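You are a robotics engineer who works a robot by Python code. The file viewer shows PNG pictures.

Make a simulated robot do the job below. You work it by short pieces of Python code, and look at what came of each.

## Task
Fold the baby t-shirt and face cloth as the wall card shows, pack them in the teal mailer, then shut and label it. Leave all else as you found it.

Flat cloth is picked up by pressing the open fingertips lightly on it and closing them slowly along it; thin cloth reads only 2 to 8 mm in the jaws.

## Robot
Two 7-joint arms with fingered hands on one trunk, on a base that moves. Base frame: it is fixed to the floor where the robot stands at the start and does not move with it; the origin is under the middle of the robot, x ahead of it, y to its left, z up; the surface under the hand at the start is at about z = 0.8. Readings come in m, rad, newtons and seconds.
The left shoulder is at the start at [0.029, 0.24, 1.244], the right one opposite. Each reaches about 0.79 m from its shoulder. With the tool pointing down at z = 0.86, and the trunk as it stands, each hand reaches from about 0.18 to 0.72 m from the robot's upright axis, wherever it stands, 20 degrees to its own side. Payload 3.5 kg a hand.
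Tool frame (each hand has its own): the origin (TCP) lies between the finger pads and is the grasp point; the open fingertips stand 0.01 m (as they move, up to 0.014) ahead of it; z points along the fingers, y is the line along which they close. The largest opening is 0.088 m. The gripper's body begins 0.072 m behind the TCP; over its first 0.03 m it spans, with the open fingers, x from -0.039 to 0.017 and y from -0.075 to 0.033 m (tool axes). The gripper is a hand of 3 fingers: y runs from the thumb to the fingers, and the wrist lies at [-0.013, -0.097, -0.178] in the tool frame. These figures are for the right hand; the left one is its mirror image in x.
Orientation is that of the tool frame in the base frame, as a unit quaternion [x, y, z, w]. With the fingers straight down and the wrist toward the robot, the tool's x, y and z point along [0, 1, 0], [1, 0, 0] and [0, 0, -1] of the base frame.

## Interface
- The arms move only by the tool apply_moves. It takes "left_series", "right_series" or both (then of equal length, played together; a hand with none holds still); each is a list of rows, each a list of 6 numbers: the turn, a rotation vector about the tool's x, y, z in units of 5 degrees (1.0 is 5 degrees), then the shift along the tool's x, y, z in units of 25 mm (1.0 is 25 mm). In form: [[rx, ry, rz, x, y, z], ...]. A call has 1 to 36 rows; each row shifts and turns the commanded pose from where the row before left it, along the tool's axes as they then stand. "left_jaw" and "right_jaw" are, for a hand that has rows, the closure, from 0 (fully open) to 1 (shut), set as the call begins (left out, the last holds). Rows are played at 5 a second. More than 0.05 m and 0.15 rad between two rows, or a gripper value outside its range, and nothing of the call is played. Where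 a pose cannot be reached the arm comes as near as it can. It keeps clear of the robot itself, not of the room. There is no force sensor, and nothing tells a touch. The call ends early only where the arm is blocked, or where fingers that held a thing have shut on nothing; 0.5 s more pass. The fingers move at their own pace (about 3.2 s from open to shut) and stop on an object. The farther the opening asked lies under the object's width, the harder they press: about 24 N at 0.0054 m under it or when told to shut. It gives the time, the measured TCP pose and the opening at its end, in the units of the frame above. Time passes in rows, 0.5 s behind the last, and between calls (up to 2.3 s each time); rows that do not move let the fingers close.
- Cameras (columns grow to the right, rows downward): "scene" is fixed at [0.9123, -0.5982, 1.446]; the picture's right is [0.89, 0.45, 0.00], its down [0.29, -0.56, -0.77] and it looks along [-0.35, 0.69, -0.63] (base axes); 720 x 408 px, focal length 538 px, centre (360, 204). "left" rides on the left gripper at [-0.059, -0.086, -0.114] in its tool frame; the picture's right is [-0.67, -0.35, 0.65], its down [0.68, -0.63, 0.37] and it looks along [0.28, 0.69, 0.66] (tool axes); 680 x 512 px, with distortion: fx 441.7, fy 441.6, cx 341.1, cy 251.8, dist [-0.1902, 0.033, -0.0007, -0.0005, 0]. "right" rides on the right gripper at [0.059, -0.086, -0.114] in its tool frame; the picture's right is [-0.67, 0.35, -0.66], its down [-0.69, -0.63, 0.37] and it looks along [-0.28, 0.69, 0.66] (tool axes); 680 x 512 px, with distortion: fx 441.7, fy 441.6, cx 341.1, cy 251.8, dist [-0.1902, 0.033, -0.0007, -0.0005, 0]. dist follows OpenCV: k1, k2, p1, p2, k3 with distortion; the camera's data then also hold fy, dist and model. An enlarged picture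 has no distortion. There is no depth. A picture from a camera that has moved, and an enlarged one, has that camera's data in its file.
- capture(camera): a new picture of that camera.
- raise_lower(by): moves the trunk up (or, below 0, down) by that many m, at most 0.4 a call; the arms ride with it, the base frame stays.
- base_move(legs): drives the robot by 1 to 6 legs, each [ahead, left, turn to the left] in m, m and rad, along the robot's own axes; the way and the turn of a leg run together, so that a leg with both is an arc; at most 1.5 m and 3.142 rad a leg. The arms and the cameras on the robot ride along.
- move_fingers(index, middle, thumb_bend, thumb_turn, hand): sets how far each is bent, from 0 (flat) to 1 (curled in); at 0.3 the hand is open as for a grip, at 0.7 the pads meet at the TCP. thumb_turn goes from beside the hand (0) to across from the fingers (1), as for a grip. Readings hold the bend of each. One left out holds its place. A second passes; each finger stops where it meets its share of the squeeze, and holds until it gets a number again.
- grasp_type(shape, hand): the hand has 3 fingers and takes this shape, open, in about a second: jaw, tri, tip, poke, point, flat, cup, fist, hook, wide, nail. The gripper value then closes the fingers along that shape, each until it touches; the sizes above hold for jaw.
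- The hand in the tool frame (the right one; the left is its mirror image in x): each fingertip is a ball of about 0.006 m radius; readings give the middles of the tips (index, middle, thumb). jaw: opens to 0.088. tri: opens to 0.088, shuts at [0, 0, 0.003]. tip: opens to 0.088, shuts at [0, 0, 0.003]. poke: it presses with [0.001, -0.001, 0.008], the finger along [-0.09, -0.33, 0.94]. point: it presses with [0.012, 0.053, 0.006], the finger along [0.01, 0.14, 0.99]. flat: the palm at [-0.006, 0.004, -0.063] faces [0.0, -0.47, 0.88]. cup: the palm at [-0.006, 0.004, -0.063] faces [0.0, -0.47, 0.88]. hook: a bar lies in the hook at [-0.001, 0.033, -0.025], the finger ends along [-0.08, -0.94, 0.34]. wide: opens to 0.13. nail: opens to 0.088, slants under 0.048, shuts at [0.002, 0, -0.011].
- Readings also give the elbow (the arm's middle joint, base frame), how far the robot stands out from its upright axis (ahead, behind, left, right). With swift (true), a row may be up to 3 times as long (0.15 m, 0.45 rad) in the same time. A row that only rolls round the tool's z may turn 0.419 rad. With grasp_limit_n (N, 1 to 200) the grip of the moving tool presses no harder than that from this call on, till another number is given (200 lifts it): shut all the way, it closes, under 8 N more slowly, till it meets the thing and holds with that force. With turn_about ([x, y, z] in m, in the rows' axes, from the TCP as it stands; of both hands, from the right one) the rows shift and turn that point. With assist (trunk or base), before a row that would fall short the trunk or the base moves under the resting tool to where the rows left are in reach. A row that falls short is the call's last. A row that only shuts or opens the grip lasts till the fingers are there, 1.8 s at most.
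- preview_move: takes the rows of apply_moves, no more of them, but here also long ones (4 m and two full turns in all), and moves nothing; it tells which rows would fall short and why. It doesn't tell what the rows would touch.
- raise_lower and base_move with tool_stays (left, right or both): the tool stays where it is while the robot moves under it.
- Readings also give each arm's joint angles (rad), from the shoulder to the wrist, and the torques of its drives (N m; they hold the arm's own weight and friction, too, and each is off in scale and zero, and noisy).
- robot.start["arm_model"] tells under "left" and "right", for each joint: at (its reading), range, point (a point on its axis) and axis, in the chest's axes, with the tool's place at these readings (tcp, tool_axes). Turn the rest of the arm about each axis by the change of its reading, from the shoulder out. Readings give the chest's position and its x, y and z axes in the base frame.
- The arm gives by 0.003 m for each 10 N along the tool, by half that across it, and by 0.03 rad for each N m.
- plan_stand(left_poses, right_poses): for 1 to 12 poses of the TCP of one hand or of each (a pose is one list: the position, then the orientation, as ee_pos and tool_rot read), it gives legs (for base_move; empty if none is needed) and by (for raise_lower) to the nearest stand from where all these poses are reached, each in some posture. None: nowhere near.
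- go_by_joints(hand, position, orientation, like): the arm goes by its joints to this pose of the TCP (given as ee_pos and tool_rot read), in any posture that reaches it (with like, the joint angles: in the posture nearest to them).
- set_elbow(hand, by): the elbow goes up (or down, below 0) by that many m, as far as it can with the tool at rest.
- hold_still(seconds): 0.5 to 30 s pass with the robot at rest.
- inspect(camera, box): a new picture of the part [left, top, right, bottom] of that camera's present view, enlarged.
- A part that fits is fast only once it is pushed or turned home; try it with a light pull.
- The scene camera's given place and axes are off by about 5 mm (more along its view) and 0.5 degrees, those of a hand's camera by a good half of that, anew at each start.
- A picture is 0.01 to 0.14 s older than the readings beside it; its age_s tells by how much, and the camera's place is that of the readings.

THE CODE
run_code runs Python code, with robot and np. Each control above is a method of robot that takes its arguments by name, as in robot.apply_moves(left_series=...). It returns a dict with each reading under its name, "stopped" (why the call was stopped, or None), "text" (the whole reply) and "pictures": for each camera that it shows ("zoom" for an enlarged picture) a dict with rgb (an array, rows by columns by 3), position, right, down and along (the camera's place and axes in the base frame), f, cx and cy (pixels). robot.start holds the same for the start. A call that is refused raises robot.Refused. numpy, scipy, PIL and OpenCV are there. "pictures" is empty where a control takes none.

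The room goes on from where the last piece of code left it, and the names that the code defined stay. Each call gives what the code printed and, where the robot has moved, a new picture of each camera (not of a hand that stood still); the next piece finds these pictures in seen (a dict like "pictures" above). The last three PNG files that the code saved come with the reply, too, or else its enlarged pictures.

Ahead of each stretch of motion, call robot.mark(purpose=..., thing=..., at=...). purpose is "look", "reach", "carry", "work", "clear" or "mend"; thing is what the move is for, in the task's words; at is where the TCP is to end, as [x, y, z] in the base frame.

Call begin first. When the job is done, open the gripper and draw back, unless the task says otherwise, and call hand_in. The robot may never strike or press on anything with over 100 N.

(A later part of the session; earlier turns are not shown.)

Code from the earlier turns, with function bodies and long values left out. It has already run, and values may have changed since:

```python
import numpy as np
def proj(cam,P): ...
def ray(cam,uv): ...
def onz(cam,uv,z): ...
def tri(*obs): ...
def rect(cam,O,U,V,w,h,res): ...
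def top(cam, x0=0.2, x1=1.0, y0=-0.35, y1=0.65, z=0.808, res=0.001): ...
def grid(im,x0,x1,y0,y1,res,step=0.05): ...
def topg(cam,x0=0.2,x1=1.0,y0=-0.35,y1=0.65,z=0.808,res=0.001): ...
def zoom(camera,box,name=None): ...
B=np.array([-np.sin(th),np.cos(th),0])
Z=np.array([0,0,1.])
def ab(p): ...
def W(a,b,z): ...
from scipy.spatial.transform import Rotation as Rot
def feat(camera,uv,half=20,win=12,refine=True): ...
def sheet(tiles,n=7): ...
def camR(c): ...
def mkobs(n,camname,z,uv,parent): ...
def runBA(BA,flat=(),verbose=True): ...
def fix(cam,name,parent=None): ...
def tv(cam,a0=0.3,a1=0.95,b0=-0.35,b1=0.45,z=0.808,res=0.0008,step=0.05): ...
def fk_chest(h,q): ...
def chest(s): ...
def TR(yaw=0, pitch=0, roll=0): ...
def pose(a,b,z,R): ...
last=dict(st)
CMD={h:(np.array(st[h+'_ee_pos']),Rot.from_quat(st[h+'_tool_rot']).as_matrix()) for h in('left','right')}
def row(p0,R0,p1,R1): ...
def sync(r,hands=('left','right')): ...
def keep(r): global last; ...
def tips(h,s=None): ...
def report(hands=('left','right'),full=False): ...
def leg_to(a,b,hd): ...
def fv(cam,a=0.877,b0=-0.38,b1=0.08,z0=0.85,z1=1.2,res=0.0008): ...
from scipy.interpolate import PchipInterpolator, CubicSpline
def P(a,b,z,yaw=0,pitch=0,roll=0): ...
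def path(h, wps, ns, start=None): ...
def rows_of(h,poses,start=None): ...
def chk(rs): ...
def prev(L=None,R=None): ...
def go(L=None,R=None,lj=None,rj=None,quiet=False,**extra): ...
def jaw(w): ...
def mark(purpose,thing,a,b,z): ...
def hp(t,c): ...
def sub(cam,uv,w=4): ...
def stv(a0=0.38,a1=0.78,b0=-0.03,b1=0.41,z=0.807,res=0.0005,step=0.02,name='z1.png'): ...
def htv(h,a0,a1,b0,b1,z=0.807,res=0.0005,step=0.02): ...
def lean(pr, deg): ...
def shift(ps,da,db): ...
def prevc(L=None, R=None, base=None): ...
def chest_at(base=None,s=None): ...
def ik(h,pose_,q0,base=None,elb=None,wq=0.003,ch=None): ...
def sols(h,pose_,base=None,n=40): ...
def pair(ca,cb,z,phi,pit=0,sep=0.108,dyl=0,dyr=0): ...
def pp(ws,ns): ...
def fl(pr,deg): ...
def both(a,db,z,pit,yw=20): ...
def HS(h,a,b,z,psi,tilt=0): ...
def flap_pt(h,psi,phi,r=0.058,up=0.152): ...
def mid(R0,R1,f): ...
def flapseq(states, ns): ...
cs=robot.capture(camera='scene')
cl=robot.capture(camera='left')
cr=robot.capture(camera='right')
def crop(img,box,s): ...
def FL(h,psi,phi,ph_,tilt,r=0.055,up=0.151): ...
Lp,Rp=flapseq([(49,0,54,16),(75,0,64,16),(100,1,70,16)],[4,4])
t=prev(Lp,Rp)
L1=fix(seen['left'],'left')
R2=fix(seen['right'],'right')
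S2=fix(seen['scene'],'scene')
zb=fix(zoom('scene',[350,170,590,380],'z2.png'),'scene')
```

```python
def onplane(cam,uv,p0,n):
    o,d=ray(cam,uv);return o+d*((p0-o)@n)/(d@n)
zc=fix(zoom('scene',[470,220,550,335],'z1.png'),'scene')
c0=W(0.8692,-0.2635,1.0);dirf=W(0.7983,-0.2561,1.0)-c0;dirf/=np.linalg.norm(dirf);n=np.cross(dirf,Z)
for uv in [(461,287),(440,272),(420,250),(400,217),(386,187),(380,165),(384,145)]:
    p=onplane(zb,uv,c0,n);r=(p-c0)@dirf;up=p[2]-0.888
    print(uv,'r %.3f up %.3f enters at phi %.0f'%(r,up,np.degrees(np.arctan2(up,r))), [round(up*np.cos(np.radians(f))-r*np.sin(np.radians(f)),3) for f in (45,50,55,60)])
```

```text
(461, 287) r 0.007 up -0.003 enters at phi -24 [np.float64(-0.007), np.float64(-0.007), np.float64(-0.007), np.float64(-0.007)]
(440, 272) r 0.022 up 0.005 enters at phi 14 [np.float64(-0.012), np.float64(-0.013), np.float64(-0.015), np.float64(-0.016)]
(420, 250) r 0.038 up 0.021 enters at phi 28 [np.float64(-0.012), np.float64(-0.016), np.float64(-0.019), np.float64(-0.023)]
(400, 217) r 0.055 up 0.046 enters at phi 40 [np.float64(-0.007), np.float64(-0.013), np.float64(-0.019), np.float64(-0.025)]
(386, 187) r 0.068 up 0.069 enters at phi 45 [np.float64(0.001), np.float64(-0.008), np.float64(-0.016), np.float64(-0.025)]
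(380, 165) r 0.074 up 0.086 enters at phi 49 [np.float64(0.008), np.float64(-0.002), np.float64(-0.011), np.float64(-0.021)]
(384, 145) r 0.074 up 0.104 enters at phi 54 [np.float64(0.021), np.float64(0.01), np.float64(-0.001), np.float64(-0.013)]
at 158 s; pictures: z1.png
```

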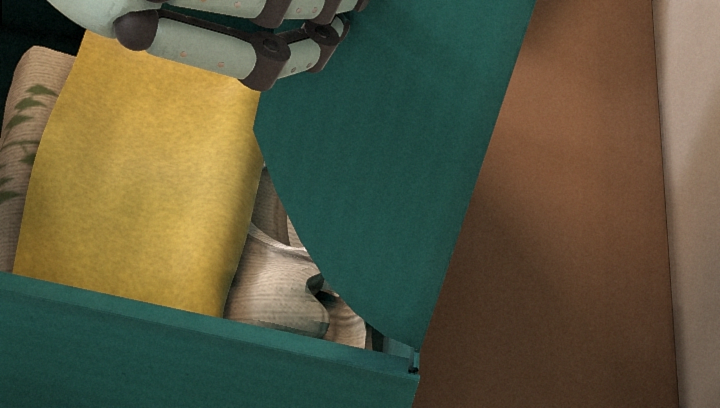

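```python
for h in('left','right'):
    print(h,[ (j['range']) for j in robot.start['arm_model'][h]['joints']] if 'joints' in robot.start['arm_model'][h] else robot.start['arm_model'][h])
report(full=True)
```

```text
left {'at': [0.20124, 0.27437, 0.17052, 2.29022, 1.11509, -2.26945, 0.91822], 'range': [[-1.15192, 2.96706], [-0.40143, 2.56563], [-2.56563, 2.56563], [0.03491, 2.51327], [-2.86234, 2.86234], [-2.86234, 2.86234], [-3.00197, 3.00197]], 'point': [[0.0379, 0.1719, 0.0013], [0.0419, 0.2392, 0.0017], [0.0601, 0.2632, -0.0835], [0.1304, 0.3223, -0.2754], [0.2075, 0.3213, -0.2183], [0.3229, 0.3026, -0.063], [0.3582, 0.3027, -0.1052]], 'axis': [[0.0005, -0.9551, -0.2963], [0.9795, -0.0592, 0.1925], [-0.2013, -0.2658, 0.9428], [0.1617, -0.9583, -0.2356], [-0.594, 0.0962, -0.7987], [-0.8483, -0.5263, -0.0588], [-0.6413, -0.0024, 0.7673]], 'slides': [False, False, False, False, False, False, False], 'tcp': [0.4287, 0.2904, -0.2358], 'tool_axes': [[-0.0007, 1.0, 0.0026], [0.9987, 0.0006, 0.0504], [0.0504, 0.0026, -0.9987]]}
right {'at': [0.48538, -0.16458, -0.31049, 2.11324, 0.70197, -2.52985, 1.29905], 'range': [[-1.15192, 2.96706], [-0.40143, 2.56563], [-2.56563, 2.56563], [0.03491, 2.51327], [-2.86234, 2.86234], [-2.86234, 2.86234], [-3.00197, 3.00197]], 'point': [[0.0379, -0.1741, 0.001], [0.0472, -0.2408, 0.0031], [0.085, -0.2232, -0.077], [0.1957, -0.1697, -0.2507], [0.2588, -0.1342, -0.1877], [0.3462, -0.0826, -0.022], [0.3816, -0.0826, -0.0641]], 'axis': [[-0.0004, -0.9556, 0.2947], [-0.8838, -0.1375, -0.4473], [0.4186, 0.1951, -0.887], [0.4692, -0.8827, 0.0273], [0.4498, 0.2655, 0.8527], [0.9602, -0.234, 0.1529], [0.643, 0.0005, -0.7659]], 'slides': [False, False, False, False, False, False, False], 'tcp': [0.4523, -0.0698, -0.1944], 'tool_axes': [[0.0013, 1.0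, 0.0018], [0.9986, -0.0014, 0.0526], [0.0526, 0.0017, -0.9986]]}
t 158.5 stopped None
left tcp [ 0.81   -0.0471  1.0405] err [-0.0008  0.0025  0.0016] rot err [-0.9 -0.2  0.2] w 0.0012 bend [0.69, 0.7, 0.68, 1.0] elbow [0.4278 0.1035 0.955 ]
   tips [[0.817, -0.0434, 1.0448], [0.812, -0.0427, 1.0305], [0.8089, -0.0556, 1.0413]] tool [[-0.0056, 0.0058, 0.004], [0.0095, 0.0047, 0.0032], [-0.0013, -0.0084, 0.0015]]
   q [1.004, -0.054, -0.419, 1.408, -0.281, -1.609, 2.819] tau [14.22, -4.09, 0.01, 4.09, 0.35, 0.99, -0.02]
right tcp [ 0.8089 -0.2596  1.0415] err [-0.0019 -0.0027  0.0026] rot err [-0.8  0.4  0.1] w 0.0 bend [0.68, 0.69, 0.7, 1.0] elbow [ 0.3977 -0.3312  0.915 ]
   tips [[0.8162, -0.2648, 1.0465], [0.8127, -0.2661, 1.0315], [0.8097, -0.2532, 1.0417]] tool [[0.0062, 0.0073, 0.0036], [-0.0093, 0.0074, 0.0041], [0.001, -0.0058, 0.0027]]
   q [0.77, 0.22, -0.164, 1.754, -0.066, -1.426, 2.473] tau [13.66, -0.46, -0.13, 4.44, 0.42, 1.2, 0.08]
base [ 0.1294 -0.0635  0.    ] 10.3705360918679 chest [ 0.15   -0.0625  1.1432] [[0.9728, 0.1775, -0.1489], [-0.1794, 0.9838, 0.0007], [0.1466, 0.0261, 0.9889]] [0.69, 0.26, 0.31, 0.33] [-0.221, 0.234]
at 158 s; pictures: none, as the robot has not moved
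```

```python
def flapseq2(sl,sr,ns):
    T=np.r_[0,np.cumsum(ns)];out=[]
    for h,st in(('left',sl),('right',sr)):
        f=PchipInterpolator(T,np.array(st,float));out.append([FL(h,*f(t)) for t in range(1,T[-1]+1)])
    return out
def track(h,poses,q=None,every=3):
    q=np.array(last[h+'_joint angles']) if q is None else q
    for i,p in enumerate(poses):
        q,e,er,pts=ik(h,p,q)
        if i%every==every-1 or i==len(poses)-1: print(h,i,ab(p[0]).round(3),'q',q.round(2),'e %.3f %.2f'%(e,er),'elbow',pts[3].round(3),'wrist',pts[5].round(3))
    return q
for tl in(-8,0,8):
    Lp,Rp=flapseq2([(100,1,70,16),(103,20,70,(16+tl)/2),(101,44,70,tl)],[(100,1,70,16),(103,20,70,14),(101,44,70,12)],[5,6])
    print(tl);track('left',Lp,every=4);prev(Lp,Rp)
qR=track('right',Rp,every=4)
```

```text
-8
left 3 [ 0.774 -0.052  1.018] q [ 0.84 -0.04 -0.53  1.52 -0.48 -1.51  2.98] e 0.000 0.00 elbow [0.397 0.117 0.917] wrist [ 0.573 -0.082  1.025]
left 7 [ 0.742 -0.052  0.988] q [ 0.56 -0.26 -0.39  1.53 -1.06 -1.11  2.98] e 0.000 0.00 elbow [0.318 0.074 0.881] wrist [ 0.543 -0.082  0.968]
left 10 [ 0.724 -0.051  0.959] q [ 0.38 -0.38 -0.3   1.57 -1.37 -0.81  2.98] e 0.006 0.07 elbow [0.269 0.049 0.875] wrist [ 0.523 -0.07   0.937]
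{'left_series': (11, (0.012, 0.045)), 'right_series': (11, (0.012, 0.007))} left hand would fall short: row 8, 9, 10, 11 (row 8: the arm would meet the robot's body; short by 0.004 m and 0.017 rad; another posture of the arm reaches the last pose; with assist the robot looks for a place from which the rows are in reach)
left fingertips at the last pose, as now bent (base frame): [[0.726, 0.086, 0.965], [0.727, 0.085, 0.95], [0.722, 0.072, 0.96]]
right fingertips at the last pose, as now bent (base frame): [[0.766, -0.125, 0.966], [0.763, -0.126, 0.951], [0.757, -0.114, 0.961]]
0
left 3 [ 0.774 -0.052  1.019] q [ 0.86 -0.03 -0.53  1.53 -0.4  -1.57  2.94] e 0.000 0.00 elbow [0.401 0.116 0.921] wrist [ 0.574 -0.083  1.035]
left 7 [ 0.742 -0.052  0.988] q [ 0.66 -0.1  -0.54  1.58 -0.7  -1.4   2.98] e 0.000 0.00 elbow [0.351 0.109 0.887] wrist [ 0.542 -0.082  0.987]
left 10 [ 0.724 -0.051  0.959] q [ 0.47 -0.26 -0.43  1.56 -1.08 -1.1   2.98] e 0.000 0.00 elbow [0.295 0.076 0.871] wrist [ 0.523 -0.081  0.947]
{'left_series': (11, (0.012, 0.03)), 'right_series': (11, (0.012, 0.007))} left hand would fall short: row 11 (row 11: the arm would meet the robot's body; short by 0.009 m and 0.017 rad; another posture of the arm reaches the last pose; with assist the robot looks for a place from which the rows are in reach)
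left fingertips at the last pose, as now bent (base frame): [[0.726, 0.086, 0.965], [0.725, 0.085, 0.95], [0.722, 0.072, 0.961]]
right fingertips at the last pose, as now bent (base frame): [[0.766, -0.125, 0.966], [0.763, -0.126, 0.951], [0.757, -0.114, 0.961]]
8
left 3 [ 0.774 -0.052  1.019] q [ 0.87 -0.05 -0.5   1.54 -0.35 -1.61  2.88] e 0.000 0.00 elbow [0.402 0.111 0.924] wrist [ 0.575 -0.083  1.046]
left 7 [ 0.742 -0.052  0.988] q [ 0.74 -0.03 -0.6   1.61 -0.45 -1.59  2.97] e 0.000 0.00 elbow [0.374 0.124 0.898] wrist [ 0.542 -0.082  1.007]
left 10 [ 0.724 -0.051  0.96 ] q [ 0.61 -0.07 -0.6   1.62 -0.63 -1.47  2.98] e 0.000 0.00 elbow [0.339 0.119 0.878] wrist [ 0.523 -0.081  0.972]
{'left_series': (11, (0.012, 0.015)), 'right_series': (11, (0.012, 0.007))} every row is in reach
left fingertips at the last pose, as now bent (base frame): [[0.727, 0.085, 0.965], [0.724, 0.085, 0.95], [0.722, 0.072, 0.961]]
right fingertips at the last pose, as now bent (base frame): [[0.766, -0.125, 0.966], [0.763, -0.126, 0.951], [0.757, -0.114, 0.961]]
right 3 [ 0.774 -0.254  1.019] q [ 0.64  0.21 -0.21  1.87 -0.12 -1.41  2.5 ] e 0.000 0.00 elbow [ 0.367 -0.337  0.89 ] wrist [ 0.576 -0.223  1.051]
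right 7 [ 0.742 -0.254  0.989] q [ 0.51  0.22 -0.26  1.95 -0.21 -1.36  2.56] e 0.000 0.00 elbow [ 0.329 -0.346  0.87 ] wrist [ 0.544 -0.224  1.016]
right 10 [ 0.724 -0.256  0.96 ] q [ 0.41  0.23 -0.31  1.97 -0.3  -1.29  2.63] e 0.000 0.00 elbow [ 0.3   -0.354  0.859] wrist [ 0.525 -0.225  0.984]
at 158 s; pictures: scene
```

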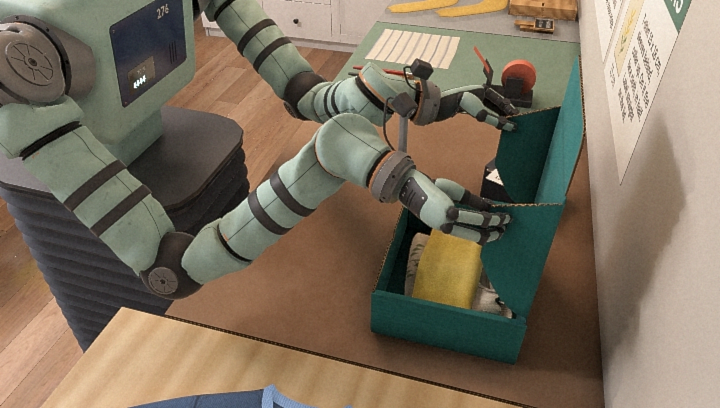

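```python
print(robot.start['chest position'],robot.start['chest axes'])
cp1=np.array(last['chest position']);cR1=np.array(last['chest axes']).T
x,y,hd=last['robot x, y, heading'];Rz=Rot.from_euler('z',hd).as_matrix()
cp0=np.array([x,y,0])+Rz@np.array(robot.start['chest position']);cR0=Rz@np.array(robot.start['chest axes']).T
def chest_up(dz):
    f=dz/(cp0[2]-cp1[2]);return cp1+f*(cp0-cp1),mid(cR1,cR0,f)
def track(h,poses,q=None,every=3,ch=None):
    q=np.array(last[h+'_joint angles']) if q is None else q
    for i,p in enumerate(poses):
        q,e,er,pts=ik(h,p,q,ch=ch)
        if i%every==every-1 or i==len(poses)-1: print(h,i,ab(p[0]).round(3),'q',q.round(2),'e %.3f %.2f'%(e,er),'elbow',pts[3].round(3),'wrist',pts[5].round(3))
    return q
for dz in(0.06,0.10):
  for tl in(-5,5):
    Lp,Rp=flapseq2([(100,1,70,16),(103,20,70,(16+tl)/2),(101,44,70,tl)],[(100,1,70,16),(103,20,70,14),(101,44,70,12)],[5,6])
    print(dz,tl);track('left',[CMD['left']]+Lp,every=6,ch=chest_up(dz))
  qR=track('right',Rp,every=6,ch=chest_up(dz))
  qR=track('right',path('right',[HS('right',0.66,-0.31,0.98,65,20),P(0.68,-0.30,1.09,15,35),P(0.745,-0.21,1.09,0,10),P(0.70,-0.21,1.0,0,10),P(0.69,-0.21,0.93,0,35)],[4,6,6,4,4],start=Rp[-1]),q=qR,every=4,ch=chest_up(dz))
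```

```text
[-0.013, 0.0011, 1.2448] [[0.9987, 0.0, -0.0512], [0.0, 1.0, -0.0009], [0.0512, 0.0009, 0.9987]]
0.06 -5
left 5 [ 0.766 -0.052  1.012] q [ 0.64 -0.22 -0.36  1.32 -0.92 -1.14  2.98] e 0.000 0.00 elbow [0.334 0.08  0.961] wrist [ 0.565 -0.082  1.016]
left 11 [ 0.724 -0.051  0.959] q [ 0.34 -0.38 -0.23  1.43 -1.38 -0.73  2.98] e 0.012 0.13 elbow [0.255 0.052 0.938] wrist [ 0.519 -0.06   0.961]
0.06 5
left 5 [ 0.766 -0.052  1.012] q [ 0.71 -0.11 -0.49  1.35 -0.63 -1.35  2.98] e 0.000 0.00 elbow [0.357 0.104 0.969] wrist [ 0.566 -0.083  1.032]
left 11 [ 0.724 -0.051  0.959] q [ 0.39 -0.38 -0.26  1.37 -1.31 -0.89  2.98] e 0.001 0.01 elbow [0.266 0.049 0.943] wrist [ 0.523 -0.079  0.965]
right 5 [ 0.757 -0.254  1.005] q [ 0.49  0.23 -0.31  1.73 -0.31 -1.2   2.66] e 0.000 0.00 elbow [ 0.319 -0.349  0.939] wrist [ 0.559 -0.223  1.035]
right 10 [ 0.724 -0.256  0.96 ] q [ 0.35  0.24 -0.37  1.76 -0.48 -1.11  2.78] e 0.000 0.00 elbow [ 0.277 -0.357  0.922] wrist [ 0.525 -0.225  0.984]
right 3 [ 0.66 -0.31  0.98] q [ 0.18  0.46 -0.28  2.11 -0.06 -1.25  2.54] e 0.000 0.00 elbow [ 0.229 -0.427  0.93 ] wrist [ 0.464 -0.295  1.029]
right 7 [ 0.67  -0.305  1.065] q [ 0.53  1.18 -0.49  2.19  0.45 -1.01  1.76] e 0.000 0.00 elbow [ 0.294 -0.564  1.103] wrist [ 0.488 -0.355  1.138]
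right 11 [ 0.701 -0.274  1.09 ] q [ 0.98  1.19 -0.76  2.06  0.87 -1.18  1.36] e 0.000 0.00 elbow [ 0.364 -0.541  1.163] wrist [ 0.537 -0.316  1.202]
right 15 [ 0.745 -0.21   1.09 ] q [ 1.32  0.85 -0.9   1.66  1.26 -1.64  1.51] e 0.000 0.00 elbow [ 0.451 -0.446  1.183] wrist [ 0.619 -0.223  1.248]
right 19 [ 0.7  -0.21  1.  ] q [ 1.12  0.88 -0.97  1.86  1.06 -1.59  1.65] e 0.000 0.00 elbow [ 0.427 -0.468  1.134] wrist [ 0.574 -0.223  1.158]
right 23 [ 0.69 -0.21  0.93] q [ 0.83  0.83 -1.11  1.92  0.15 -1.4   1.93] e 0.000 0.00 elbow [ 0.381 -0.477  1.059] wrist [ 0.509 -0.223  1.02 ]
0.1 -5
left 5 [ 0.766 -0.052  1.012] q [ 0.58 -0.38 -0.11  1.17 -1.29 -0.86  2.98] e 0.002 0.03 elbow [0.304 0.045 1.01 ] wrist [ 0.564 -0.078  1.022]
left 11 [ 0.724 -0.051  0.959] q [ 0.33 -0.38 -0.17  1.33 -1.4  -0.66  2.98] e 0.018 0.20 elbow [0.249 0.054 0.981] wrist [ 0.517 -0.051  0.979]
0.1 5
left 5 [ 0.766 -0.052  1.012] q [ 0.63 -0.26 -0.31  1.17 -0.96 -1.09  2.98] e 0.000 0.00 elbow [0.325 0.072 1.009] wrist [ 0.566 -0.083  1.032]
left 11 [ 0.724 -0.051  0.959] q [ 0.37 -0.38 -0.2   1.27 -1.34 -0.8   2.98] e 0.007 0.08 elbow [0.259 0.051 0.985] wrist [ 0.521 -0.068  0.98 ]
right 5 [ 0.757 -0.254  1.005] q [ 0.46  0.23 -0.35  1.58 -0.43 -1.09  2.77] e 0.000 0.00 elbow [ 0.307 -0.349  0.981] wrist [ 0.559 -0.223  1.035]
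right 10 [ 0.724 -0.256  0.96 ] q [ 0.33  0.23 -0.41  1.59 -0.61 -1.02  2.92] e 0.000 0.00 elbow [ 0.269 -0.355  0.965] wrist [ 0.525 -0.225  0.984]
right 3 [ 0.66 -0.31  0.98] q [ 0.15  0.48 -0.36  1.97 -0.18 -1.12  2.65] e 0.000 0.00 elbow [ 0.217 -0.431  0.974] wrist [ 0.464 -0.295  1.029]
right 7 [ 0.67  -0.305  1.065] q [ 0.54  1.16 -0.66  2.09  0.26 -0.91  1.87] e 0.000 0.00 elbow [ 0.286 -0.56   1.141] wrist [ 0.488 -0.355  1.138]
right 11 [ 0.701 -0.274  1.09 ] q [ 0.98  1.17 -0.95  1.99  0.7  -1.04  1.44] e 0.000 0.00 elbow [ 0.355 -0.538  1.206] wrist [ 0.537 -0.316  1.202]
right 15 [ 0.745 -0.21   1.09 ] q [ 1.29  0.84 -1.04  1.6   1.17 -1.47  1.5 ] e 0.000 0.00 elbow [ 0.438 -0.444  1.222] wrist [ 0.619 -0.223  1.248]
right 19 [ 0.7  -0.21  1.  ] q [ 1.1   0.85 -1.1   1.76  0.95 -1.43  1.65] e 0.000 0.00 elbow [ 0.416 -0.462  1.173] wrist [ 0.574 -0.223  1.158]
right 23 [ 0.69 -0.21  0.93] q [ 0.81  0.77 -1.2   1.77  0.04 -1.3   2.01] e 0.000 0.00 elbow [ 0.372 -0.465  1.093] wrist [ 0.509 -0.223  1.02 ]
at 158 s; pictures: none, as the robot has not moved
```

```python
for tl in(3,5,7):
    Lp,Rp=flapseq2([(100,1,70,16),(104,18,70,(16+tl)/2+1),(102,41,69,tl)],[(100,1,70,16),(104,18,70,17),(102,41,70,18)],[5,6])
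    t=prev(Lp,Rp)
    if 'every row' in t: break
track('right',Rp,every=20);track('left',Lp,every=20)
if 'every row' in t:
    mark('work','teal mailer lid',*ab(Lp[-1][0]))
    go(Lp,Rp,quiet=True);report(full=True)
    zb=fix(zoom('scene',[350,130,590,380],'z2.png'),'scene')
```

```text
{'left_series': (11, (0.012, 0.023)), 'right_series': (11, (0.011, 0.004))} every row is in reach
left fingertips at the last pose, as now bent (base frame): [[0.731, 0.085, 0.972], [0.729, 0.085, 0.957], [0.726, 0.072, 0.968]]
right fingertips at the last pose, as now bent (base frame): [[0.771, -0.123, 0.973], [0.766, -0.125, 0.959], [0.761, -0.113, 0.969]]
right 10 [ 0.728 -0.255  0.968] q [ 0.47  0.21 -0.27  1.99 -0.16 -1.43  2.51] e 0.000 0.00 elbow [ 0.317 -0.345  0.865] wrist [ 0.532 -0.223  1.01 ]
left 10 [ 0.728 -0.051  0.967] q [ 0.57 -0.13 -0.53  1.6  -0.81 -1.3   2.98] e 0.000 0.00 elbow [0.326 0.107 0.874] wrist [ 0.527 -0.078  0.963]
["left joints allow a turn about the tool's z of: [4.887, 0.0]", "right joints allow a turn about the tool's z of: [0.698, -4.189]"]
t 161.0 stopped None
left tcp [ 0.7262 -0.0499  0.97  ] err [-0.0017  0.0015  0.0032] rot err [-0.6 -0.2  0.3] w 0.0019 bend [0.69, 0.69, 0.68, 1.0] elbow [0.3302 0.1153 0.877 ]
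   tips [[0.7327, -0.0446, 0.976], [0.7316, -0.0457, 0.9599], [0.7248, -0.0583, 0.9712]] tool [[-0.0062, 0.0073, 0.0039], [0.0099, 0.0058, 0.0041], [-0.0013, -0.0084, 0.0015]]
   q [0.586, -0.099, -0.565, 1.607, -0.768, -1.363, 3.014] tau [7.43, -4.76, -0.19, 2.5, 0.5, 0.55, -0.15]
right tcp [ 0.7257 -0.2566  0.9713] err [-0.0023 -0.0016  0.0037] rot err [-0.4  0.8 -0.2] w 0.0 bend [0.66, 0.7, 0.7, 1.0] elbow [ 0.3138 -0.3453  0.865 ]
   tips [[0.734, -0.2626, 0.9756], [0.728, -0.2621, 0.9621], [0.726, -0.2492, 0.9699]] tool [[0.0058, 0.0085, 0.0043], [-0.0087, 0.0059, 0.003], [-0.0005, -0.0069, 0.0031]]
   q [0.461, 0.213, -0.271, 2.004, -0.171, -1.424, 2.52] tau [8.51, 0.11, 0.28, 3.95, 0.32, 0.8, -0.08]
base [ 0.1294 -0.0635  0.    ] 10.3705360918679 chest [ 0.1478 -0.0626  1.1437] [[0.9731, 0.1776, -0.1466], [-0.1795, 0.9838, 0.0008], [0.1444, 0.0255, 0.9892]] [0.61, 0.26, 0.31, 0.35] [-0.221, 0.234]
at 161 s; pictures: scene, right, left, z2.png
```

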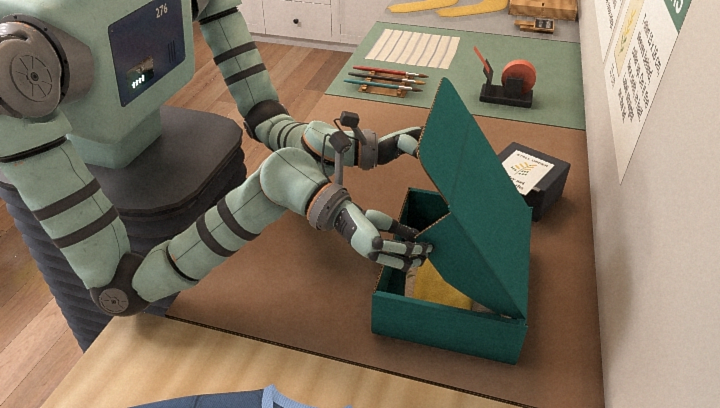

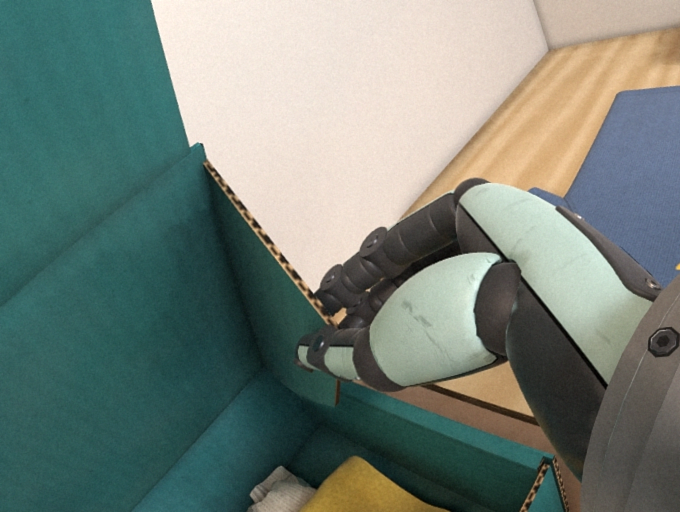

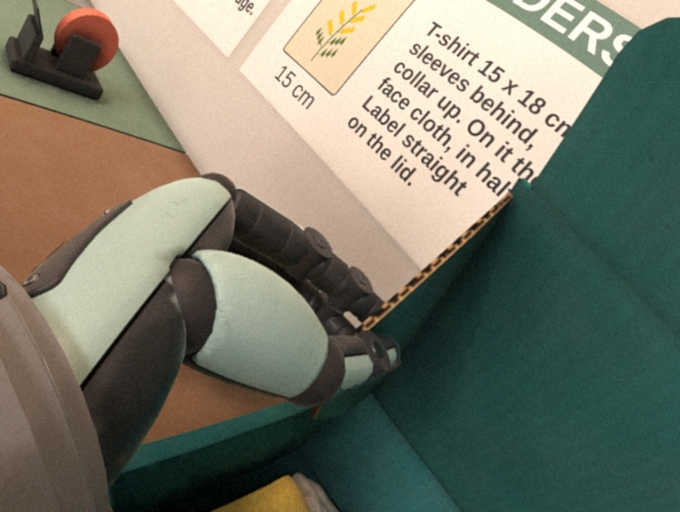

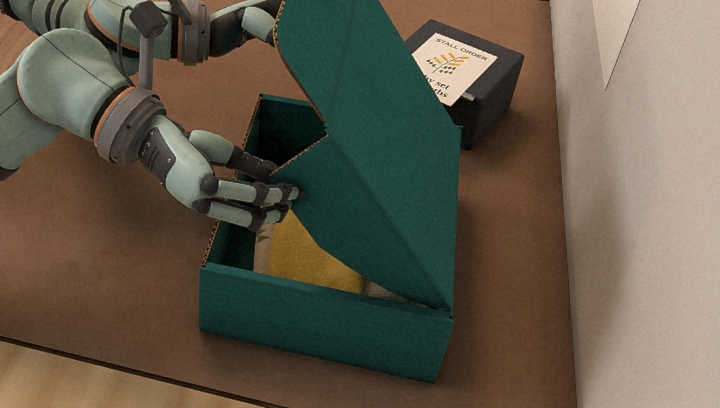

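```python
zc=fix(zoom('scene',[425,250,545,335],'z1.png'),'scene')
zr=fix(zoom('right',[230,330,430,480],'z2.png'),'right',seen['right'])
zl=fix(zoom('left',[220,340,420,490],'z3.png'),'left',seen['left'])
L1=fix(seen['left'],'left');R2=fix(seen['right'],'right');S2=fix(seen['scene'],'scene')
print('R flap crease top',[ (ab(p),e) for p,e in [tri((R2,(205,162)),(zb,(324,136)))]])
print('R flap outer top',[ (ab(p),e) for p,e in [tri((R2,(333,324)),(zb,(268,177)))]])
```

```text
R flap crease top [(array([ 0.7504, -0.2646,  1.04  ]), [0.0017, 0.0017])]
R flap outer top [(array([ 0.7122, -0.2547,  0.9809]), [0.0023, 0.0023])]
at 161 s; pictures: z1.png, z2.png, z3.png
```

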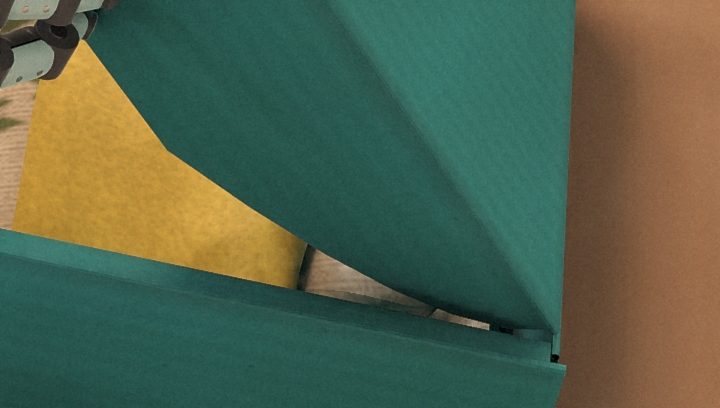

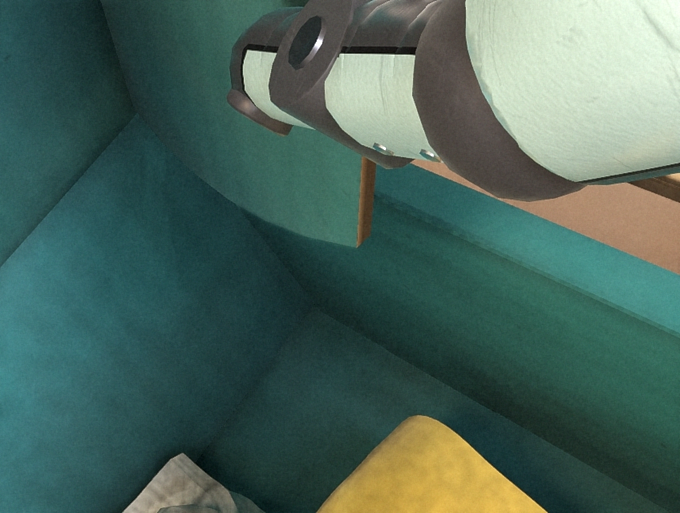

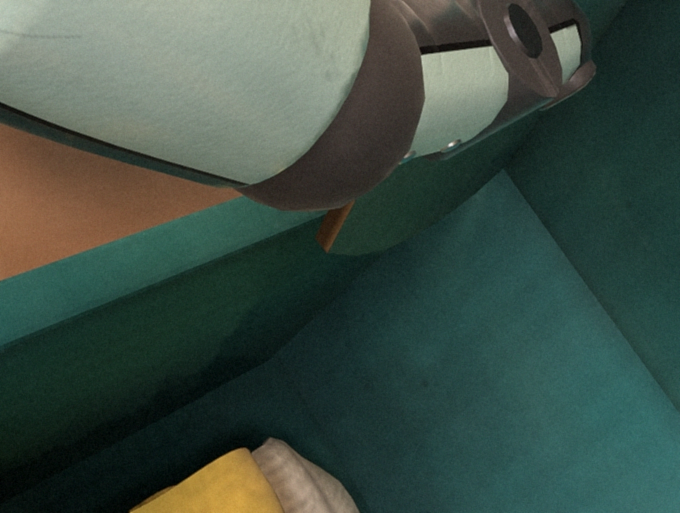

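```python
pc,e=tri((zc,(167,150)),(zr,(368,243)));print('corner',ab(pc),e)
p1=W(0.7504,-0.2646,1.04);ph=onz(zc,(552,331),0.890);print('hinge',ab(ph))
ph=W(0.869,-0.2635,0.890);print(proj(zc,ph))
n=np.cross(p1-ph,pc-ph);n/=np.linalg.norm(n)
u=(p1-ph)/np.linalg.norm(p1-ph);v=np.cross(u,n);v*=np.sign(v@(pc-ph))
print('phi',np.degrees(np.arccos(u[2])))
for uv in [(500,326),(435,308),(370,281),(308,244),(240,199),(167,150),(120,85)]:
    p=onplane(zc,uv,ph,n);up=(p-ph)@u;r=(p-ph)@v
    print(uv,ab(p).round(4),'r %.3f up %.3f'%(r,up),[round(float(0.890+up*np.cos(np.radians(f))-r*np.sin(np.radians(f))),3) for f in (45,50,55,60)])
for uv in [(0,229),(300,290),(490,331)]: print('rim inner',ab(onz(zc,uv,0.888)))
for uv in [(0,252),(300,313),(560,368)]: print('rim outer',ab(onz(zc,uv,0.888)))
```

```text
corner [ 0.7574 -0.2528  0.9123] [0.0009, 0.0009]
hinge [ 0.8658 -0.2682  0.89  ]
[565.0073 320.664 ]
phi 38.33344585093279
(500, 326) [ 0.8536 -0.2606  0.8787] r 0.019 up 0.001 [0.877, 0.876, 0.875, 0.874]
(435, 308) [ 0.836  -0.2585  0.8777] r 0.034 up 0.011 [0.874, 0.871, 0.868, 0.866]
(370, 281) [ 0.8175 -0.2566  0.8807] r 0.047 up 0.025 [0.874, 0.87, 0.866, 0.862]
(308, 244) [ 0.7991 -0.2553  0.8887] r 0.056 up 0.042 [0.88, 0.874, 0.868, 0.862]
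(240, 199) [ 0.7787 -0.254   0.8994] r 0.066 up 0.063 [0.888, 0.88, 0.872, 0.865]
(167, 150) [ 0.7568 -0.2526  0.9111] r 0.076 up 0.086 [0.897, 0.887, 0.877, 0.867]
(120, 85) [ 0.7417 -0.253   0.9329] r 0.074 up 0.113 [0.917, 0.906, 0.894, 0.882]
rim inner [ 0.7155 -0.2738  0.888 ]
rim inner [ 0.7991 -0.2717  0.888 ]
rim inner [ 0.8501 -0.2712  0.888 ]
rim outer [ 0.7173 -0.2819  0.888 ]
rim outer [ 0.8001 -0.2796  0.888 ]
rim outer [ 0.8688 -0.2785  0.888 ]
at 161 s; pictures: none, as the robot has not moved
```

```python
for tl in(5,7,9,11):
    Lp,Rp=flapseq2([(102,41,69,3),(100,47,68,tl)],[(102,41,70,18),(100,47,70,22)],[3])
    t=prev(Lp,Rp)
    if 'every row' in t: break
print(tl);track('right',Rp,every=20);track('left',Lp,every=20)
if 'every row' in t:
    mark('work','teal mailer lid',*ab(Lp[-1][0]))
    go(Lp,Rp,quiet=True);report(full=True)
    zb=fix(zoom('scene',[380,70,560,340],'z2.png'),'scene')
    zc=fix(zoom('scene',[425,250,545,335],'z1.png'),'scene')
```

```text
{'left_series': (3, (0.006, 0.013)), 'right_series': (3, (0.006, 0.023))} every row is in reach
left fingertips at the last pose, as now bent (base frame): [[0.724, 0.087, 0.958], [0.722, 0.086, 0.942], [0.718, 0.073, 0.953]]
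right fingertips at the last pose, as now bent (base frame): [[0.764, -0.127, 0.958], [0.757, -0.128, 0.944], [0.754, -0.116, 0.952]]
5
right 2 [ 0.72  -0.257  0.952] q [ 0.45  0.2  -0.27  1.99 -0.12 -1.47  2.48] e 0.000 0.00 elbow [ 0.31  -0.344  0.863] wrist [ 0.528 -0.224  1.007]
left 2 [ 0.72  -0.05   0.952] q [ 0.53 -0.11 -0.55  1.62 -0.78 -1.3   2.96] e 0.000 0.00 elbow [0.317 0.114 0.87 ] wrist [ 0.519 -0.073  0.955]
["left joints allow a turn about the tool's z of: [4.887, -0.175]", "right joints allow a turn about the tool's z of: [0.698, -4.189]"]
t 162.1 stopped None
left tcp [ 0.7189 -0.048   0.9549] err [-0.0014  0.0015  0.0033] rot err [-0.7 -0.7  0.3] w 0.0017 bend [0.69, 0.69, 0.68, 1.0] elbow [0.3261 0.1262 0.872 ]
   tips [[0.7256, -0.0428, 0.9608], [0.7241, -0.0437, 0.9447], [0.7173, -0.0564, 0.956]] tool [[-0.0062, 0.0073, 0.0039], [0.0099, 0.0058, 0.0041], [-0.0013, -0.0084, 0.0015]]
   q [0.564, -0.063, -0.602, 1.628, -0.726, -1.381, 3.019] tau [7.25, -4.14, -0.22, 3.05, 0.48, 0.4, -0.14]
right tcp [ 0.7185 -0.258   0.9559] err [-0.0018 -0.0012  0.0034] rot err [-0.7  0.9 -0.1] w 0.0 bend [0.66, 0.7, 0.7, 1.0] elbow [ 0.3073 -0.3421  0.863 ]
   tips [[0.7271, -0.264, 0.9598], [0.7202, -0.2638, 0.9467], [0.7197, -0.2512, 0.9563]] tool [[0.0058, 0.0085, 0.0043], [-0.0087, 0.0059, 0.003], [0.0016, -0.0061, 0.003]]
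   q [0.442, 0.201, -0.271, 2.011, -0.143, -1.473, 2.485] tau [8.55, 0.37, 0.26, 4.16, 0.2, 0.69, 0.01]
base [ 0.1294 -0.0635  0.    ] 10.3705360918679 chest [ 0.1478 -0.0624  1.1439] [[0.9732, 0.1776, -0.1463], [-0.1794, 0.9838, 0.0006], [0.144, 0.0257, 0.9892]] [0.6, 0.26, 0.3, 0.34] [-0.221, 0.234]
at 162 s; pictures: scene, right, left, z2.png, z1.png
```

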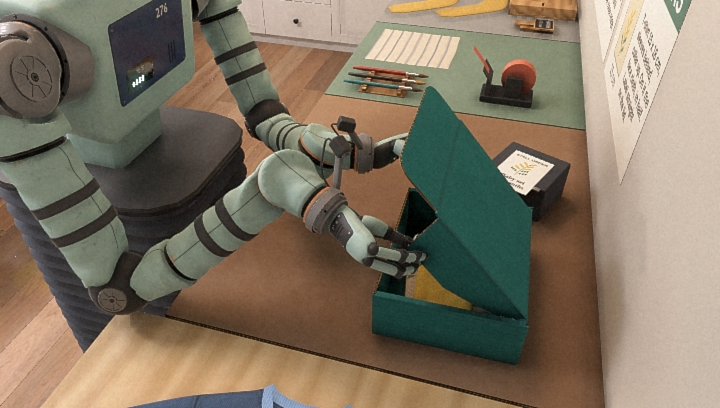

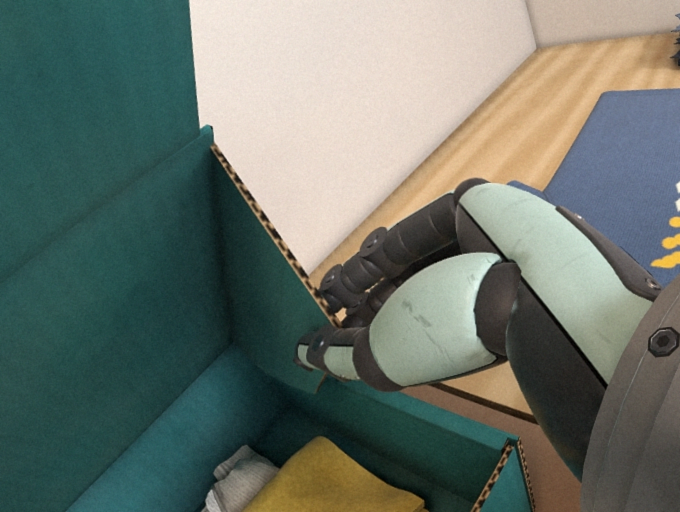

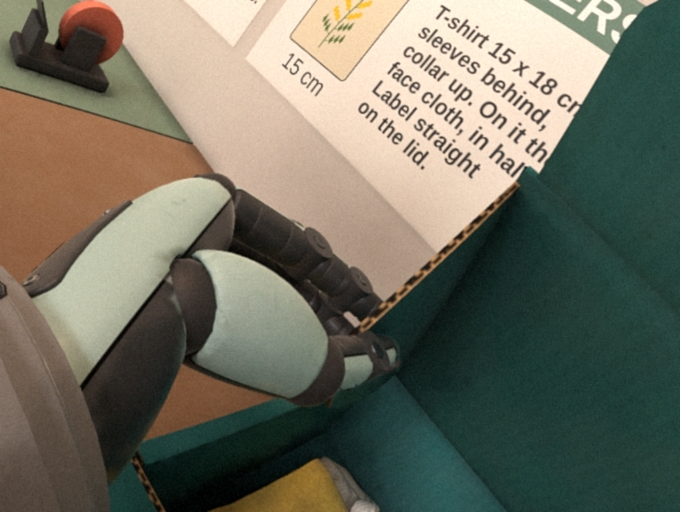

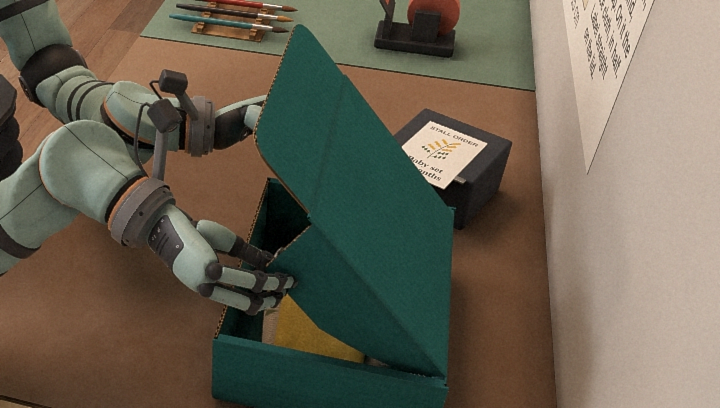

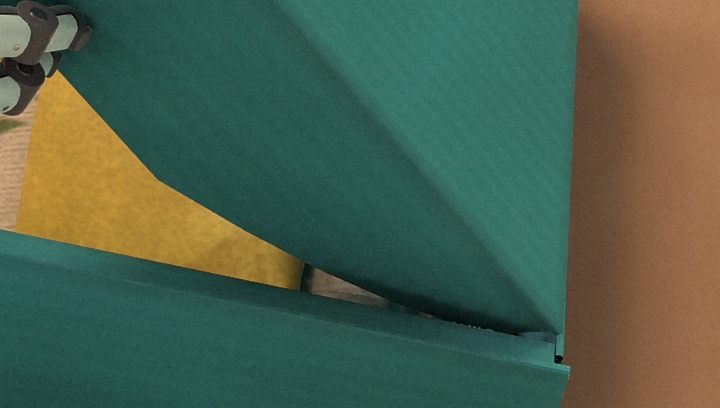

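```python
L1=fix(seen['left'],'left');R2=fix(seen['right'],'right');S2=fix(seen['scene'],'scene')
pR,e=tri((R2,(208,127)),(zb,(309,215)));print('lid corner R',ab(pR),e)
pL,e=tri((L1,(527,169)),(zb,(344,75)));print('lid corner L',ab(pL),e)
p,e=tri((R2,(214,146)),(zb,(309,224)));print('flap crease top R',ab(p),e)
# tuck flap right edge on plane b=-0.262
for uv in [(305,212),(280,183),(262,155)]:
    print(uv,ab(onplane(zb,uv,W(0.7,-0.263,1),B)))
# tip line: intersect with the cylinder of radius 0.075 about the crease
cr_=(ab(pR)+ab(pL))/2;print(cr_,np.degrees(np.arctan2(0.869-cr_[0],cr_[2]-0.889)),np.hypot(0.869-cr_[0],cr_[2]-0.889))
for uv in [(257,128),(275,80),(294,32)]:
    o,d=ray(zb,uv);ts=np.linspace(0.3,0.9,601);ps=np.array([ab(o+d*t) for t in ts]);dd=np.hypot(ps[:,0]-cr_[0],ps[:,2]-cr_[2])
    i=np.where(np.diff(np.sign(dd-0.075)))[0];print(uv,[ (ps[k].round(3),np.degrees(np.arctan2(cr_[0]-ps[k,0],ps[k,2]-cr_[2])).round(1)) for k in i],dd.min())
```

```text
lid corner R [ 0.7359 -0.2647  1.036 ] [0.0003, 0.0003]
lid corner L [ 0.7312 -0.0456  1.0354] [0.0015, 0.0015]
flap crease top R [ 0.7373 -0.265   1.0286] [0.0009, 0.0009]
(305, 212) [ 0.7325 -0.263   1.0372]
(280, 183) [ 0.711  -0.263   1.0611]
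(262, 155) [ 0.6956 -0.263   1.0844]
[ 0.7335 -0.1552  1.0357] 42.73051138337824 0.19966390105474408
(257, 128) [(array([ 0.687, -0.244,  1.095]), np.float64(38.5)), (array([ 0.663, -0.122,  1.011]), np.float64(109.0))] 0.06128710133688275
(275, 80) [(array([ 0.684, -0.166,  1.092]), np.float64(41.1)), (array([ 0.662, -0.037,  1.015]), np.float64(106.2))] 0.06314446693712265
(294, 32) [(array([ 0.683, -0.075,  1.091]), np.float64(42.7))] 0.06441615768714479
at 162 s; pictures: none, as the robot has not moved
```

```python
def hand_pts(h,w):
    s=1 if h=='right' else -1
    pts=[(0,-w/2-0.006,0.001,0.007),(0,-0.02-w/4-0.003,-0.02,0.01),(0,-0.042,-0.045,0.016),(-0.005,-0.04,-0.075,0.02),(0.005,w/2+0.006,0.002,0.007),(-0.009,w/2+0.006,0.003,0.007),
         (0.01,0.025+w/3,-0.035,0.011),(-0.014,0.025+w/3,-0.035,0.011),(-0.005,0.01,-0.075,0.025),(-0.011,-0.045,-0.11,0.042),(0.059,-0.086,-0.114,0.03),(-0.013,-0.097,-0.178,0.05)]
    pts=np.array(pts);pts[:,0]*=s;return pts
def panel(p0,p1,b0,b1,n=12):
    return np.array([W(p0[0]+(p1[0]-p0[0])*f,b,p0[1]+(p1[1]-p0[1])*f) for f in np.linspace(0,1,n) for b in np.linspace(b0,b1,45)])
def clear(h,poses,ws,obs):
    out=[]
    for (p,R),w in zip(poses,ws):
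        hp=hand_pts(h,w);c=p+hp[:,:3]@R.T
        d=np.linalg.norm(c[:,None]-obs[None],axis=2).min(1)-hp[:,3];out.append((round(float(d.min()),3),int(d.argmin())))
    return out
CR=np.array([0.7335,1.035])
def thumb_pose(g,b=-0.14,s=0.055,off=0.008,w=0.066,pitch=7,cr=None):
    cr=CR if cr is None else cr;g=np.radians(g)
    T=W(cr[0]-s*np.sin(g)+off*np.cos(g),b,cr[1]+s*np.cos(g)+off*np.sin(g));R=TR(0,pitch)
    return (T-R@np.array([0,-w/2-0.006,0.002]),R)
obs=np.vstack([panel((0.869,0.889),CR,-0.265,-0.045,40),panel(CR,(0.684,1.092),-0.263,-0.047,16)])
p0,R0_=CMD['right'];end=thumb_pose(41,off=0.016)
Rend=end[1]
w1=(p0-R0_[:,2]*0.032,R0_)
w2=(W(0.675,-0.325,1.02),mid(R0_,Rend,0.3))
w3=(W(0.705,-0.305,1.115),mid(R0_,Rend,0.65))
w4=(W(0.738,-0.20,1.125),mid(R0_,Rend,0.93))
Rp=path('right',[(p0-R0_[:,2]*0.003,R0_),w1,w2,w3,w4,end],[2,3,5,5,5,4])
ws=[min(0.066,0.0275*0.2*(i+1)) for i in range(len(Rp))]
print(ab(end[0]),clear('right',Rp,ws,obs))
t=prev(None,Rp);q=track('right',Rp,every=5)
Rp2=[thumb_pose(g) for g in np.linspace(41,150,12)];q=track('right',Rp2,q=q,every=4)
pl,Rl=CMD['left'];hp=hand_pts('left',0.002);lc=pl+hp[:,:3]@Rl.T
for PP in (Rp,Rp2):
    print([round(float((np.linalg.norm((p+hand_pts('right',0.066)[:,:3]@R.T)[:,None]-lc[None],axis=2)-hp[None,:,3]-hp[:,None,3]).min()),3) for p,R in PP])
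```

```text
[ 0.748  -0.14    1.0937] [(0.052, 4), (0.052, 4), (0.055, 4), (0.06, 4), (0.064, 4), (0.065, 4), (0.069, 4), (0.075, 4), (0.077, 0), (0.075, 0), (0.066, 0), (0.052, 0), (0.036, 0), (0.028, 0), (0.024, 0), (0.017, 0), (0.013, 0), (0.016, 0), (0.02, 0), (0.023, 0), (0.022, 0), (0.018, 0), (0.013, 0), (0.01, 0)]
{'right_series': (24, (0.026, 0.127))} every row is in reach
right fingertips at the last pose, as now bent (base frame): [[0.768, 0.005, 1.092], [0.768, -0.01, 1.093], [0.754, -0.003, 1.091]]
right 4 [ 0.692 -0.267  0.964] q [ 0.39  0.2  -0.25  2.12 -0.08 -1.53  2.44] e 0.000 0.00 elbow [ 0.292 -0.347  0.857] wrist [ 0.5   -0.234  1.019]
right 9 [ 0.675 -0.325  1.02 ] q [ 0.48  0.51 -0.02  2.27  0.62 -1.78  2.02] e 0.000 0.00 elbow [ 0.323 -0.436  0.9  ] wrist [ 0.491 -0.326  1.105]
right 14 [ 0.705 -0.305  1.115] q [ 0.96  0.67 -0.03  2.02  1.27 -2.23  1.79] e 0.000 0.00 elbow [ 0.431 -0.447  1.01 ] wrist [ 0.549 -0.325  1.243]
right 19 [ 0.738 -0.2    1.125] q [ 1.3   0.52 -0.3   1.68  1.36 -2.35  1.61] e 0.000 0.00 elbow [ 0.49  -0.371  1.074] wrist [ 0.612 -0.216  1.283]
right 23 [ 0.748 -0.14   1.094] q [ 1.35  0.41 -0.42  1.54  1.25 -2.26  1.53] e 0.000 0.00 elbow [ 0.498 -0.331  1.076] wrist [ 0.63  -0.153  1.258]
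right 3 [ 0.723 -0.14   1.067] q [ 1.26  0.41 -0.44  1.69  1.28 -2.33  1.63] e 0.000 0.00 elbow [ 0.488 -0.34   1.049] wrist [ 0.605 -0.153  1.232]
right 7 [ 0.718 -0.14   1.03 ] q [ 1.17  0.42 -0.48  1.73  1.19 -2.25  1.61] e 0.000 0.00 elbow [ 0.477 -0.349  1.025] wrist [ 0.6   -0.153  1.195]
right 11 [ 0.738 -0.14   0.998] q [ 1.15  0.42 -0.53  1.65  1.07 -2.06  1.5 ] e 0.000 0.00 elbow [ 0.473 -0.352  1.017] wrist [ 0.62  -0.153  1.163]
[0.061, 0.062, 0.064, 0.067, 0.073, 0.084, 0.102, 0.121, 0.139, 0.15, 0.158, 0.169, 0.182, 0.192, 0.195, 0.191, 0.18, 0.168, 0.156, 0.147, 0.137, 0.126, 0.116, 0.112]
[0.104, 0.095, 0.087, 0.08, 0.074, 0.07, 0.066, 0.057, 0.049, 0.042, 0.038, 0.035]
at 162 s; pictures: scene
```

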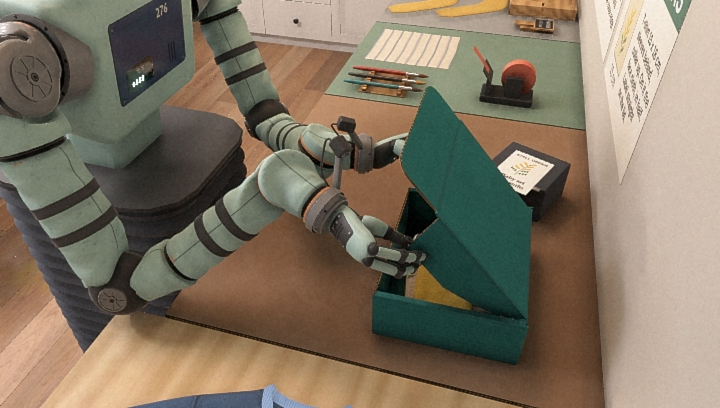

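```python
w1=(p0-R0_[:,2]*0.031+Z*0.002,mid(R0_,Rend,0.07))
w2=(W(0.678,-0.32,1.025),mid(R0_,Rend,0.36))
w3=(W(0.71,-0.30,1.118),mid(R0_,Rend,0.68))
w4=(W(0.742,-0.20,1.125),mid(R0_,Rend,0.93))
Rp=path('right',[(p0-R0_[:,2]*0.004,R0_),w1,w2,w3,w4,end],[2,3,5,5,4,3])
ws=[min(0.066,0.0275*0.2*(i+1)) for i in range(len(Rp))]
print(min(clear('right',Rp,ws,obs)))
t=prev(None,Rp);q=track('right',Rp[:8],every=2)
if 'every row' in t:
    mark('reach','teal mailer tuck flap',*ab(Rp[-1][0]))
    go(None,Rp,rj=jaw(0.066),quiet=True);report(full=True)
    zb=fix(zoom('scene',[380,70,560,340],'z2.png'),'scene')
    zc=fix(zoom('scene',[425,250,545,335],'z1.png'),'scene')
```

```text
(0.01, 0)
{'right_series': (22, (0.032, 0.114))} every row is in reach
right fingertips at the last pose, as now bent (base frame): [[0.768, 0.005, 1.092], [0.768, -0.01, 1.093], [0.754, -0.003, 1.091]]
right 1 [ 0.717 -0.258  0.954] q [ 0.44  0.2  -0.27  2.01 -0.12 -1.48  2.47] e 0.000 0.00 elbow [ 0.308 -0.344  0.862] wrist [ 0.524 -0.225  1.009]
right 3 [ 0.701 -0.263  0.961] q [ 0.41  0.23 -0.26  2.09 -0.05 -1.52  2.4 ] e 0.000 0.00 elbow [ 0.3   -0.354  0.861] wrist [ 0.509 -0.235  1.019]
right 5 [ 0.689 -0.275  0.974] q [ 0.41  0.29 -0.22  2.17  0.11 -1.59  2.28] e 0.000 0.00 elbow [ 0.301 -0.374  0.866] wrist [ 0.498 -0.256  1.039]
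right 7 [ 0.681 -0.303  0.997] q [ 0.44  0.42 -0.11  2.24  0.4  -1.69  2.1 ] e 0.000 0.00 elbow [ 0.312 -0.411  0.883] wrist [ 0.494 -0.298  1.074]
["right joints allow a turn about the tool's z of: [0.524, -1.92]"]
t 167.5 stopped None
left tcp [ 0.7196 -0.0496  0.9529] err [-0.0007 -0.0001  0.0013] rot err [-0.2 -0.3  0.2] w 0.0007 bend [0.7, 0.7, 0.68, 1.0] elbow [0.3261 0.1262 0.872 ]
   tips [[0.7243, -0.0459, 0.958], [0.7244, -0.046, 0.9422], [0.7186, -0.0582, 0.9522]] tool [[-0.0053, 0.0052, 0.0026], [0.0104, 0.0051, 0.004], [0.0005, -0.0083, 0.0023]]
   q [0.562, -0.063, -0.606, 1.628, -0.719, -1.379, 3.012] tau [8.19, -3.64, 0.93, 3.53, -0.12, 0.02, -0.02]
right tcp [ 0.7473 -0.1399  1.0949] err [-0.0006  0.0001  0.0012] rot err [ 0.  -0.1 -0. ] w 0.0677 bend [0.4, 0.4, 0.38, 0.98] elbow [ 0.4973 -0.3261  1.074 ]
   tips [[0.7857, -0.1351, 1.0967], [0.7868, -0.1503, 1.0967], [0.708, -0.1396, 1.0874]] tool [[0.0048, 0.0383, 0.0029], [-0.0104, 0.0394, 0.003], [0.0003, -0.0399, 0.0027]]
   q [1.346, 0.393, -0.394, 1.562, 1.258, -2.304, 1.545] tau [14.04, 4.02, 3.98, 1.93, -0.22, 0.09, 0.1]
base [ 0.1294 -0.0635  0.    ] 10.3705360918679 chest [ 0.1491 -0.0621  1.1438] [[0.973, 0.1776, -0.1476], [-0.1795, 0.9838, 0.0004], [0.1453, 0.0261, 0.989]] [0.67, 0.26, 0.3, 0.33] [-0.221, 0.234]
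at 168 s; pictures: scene, right, z2.png, z1.png
```

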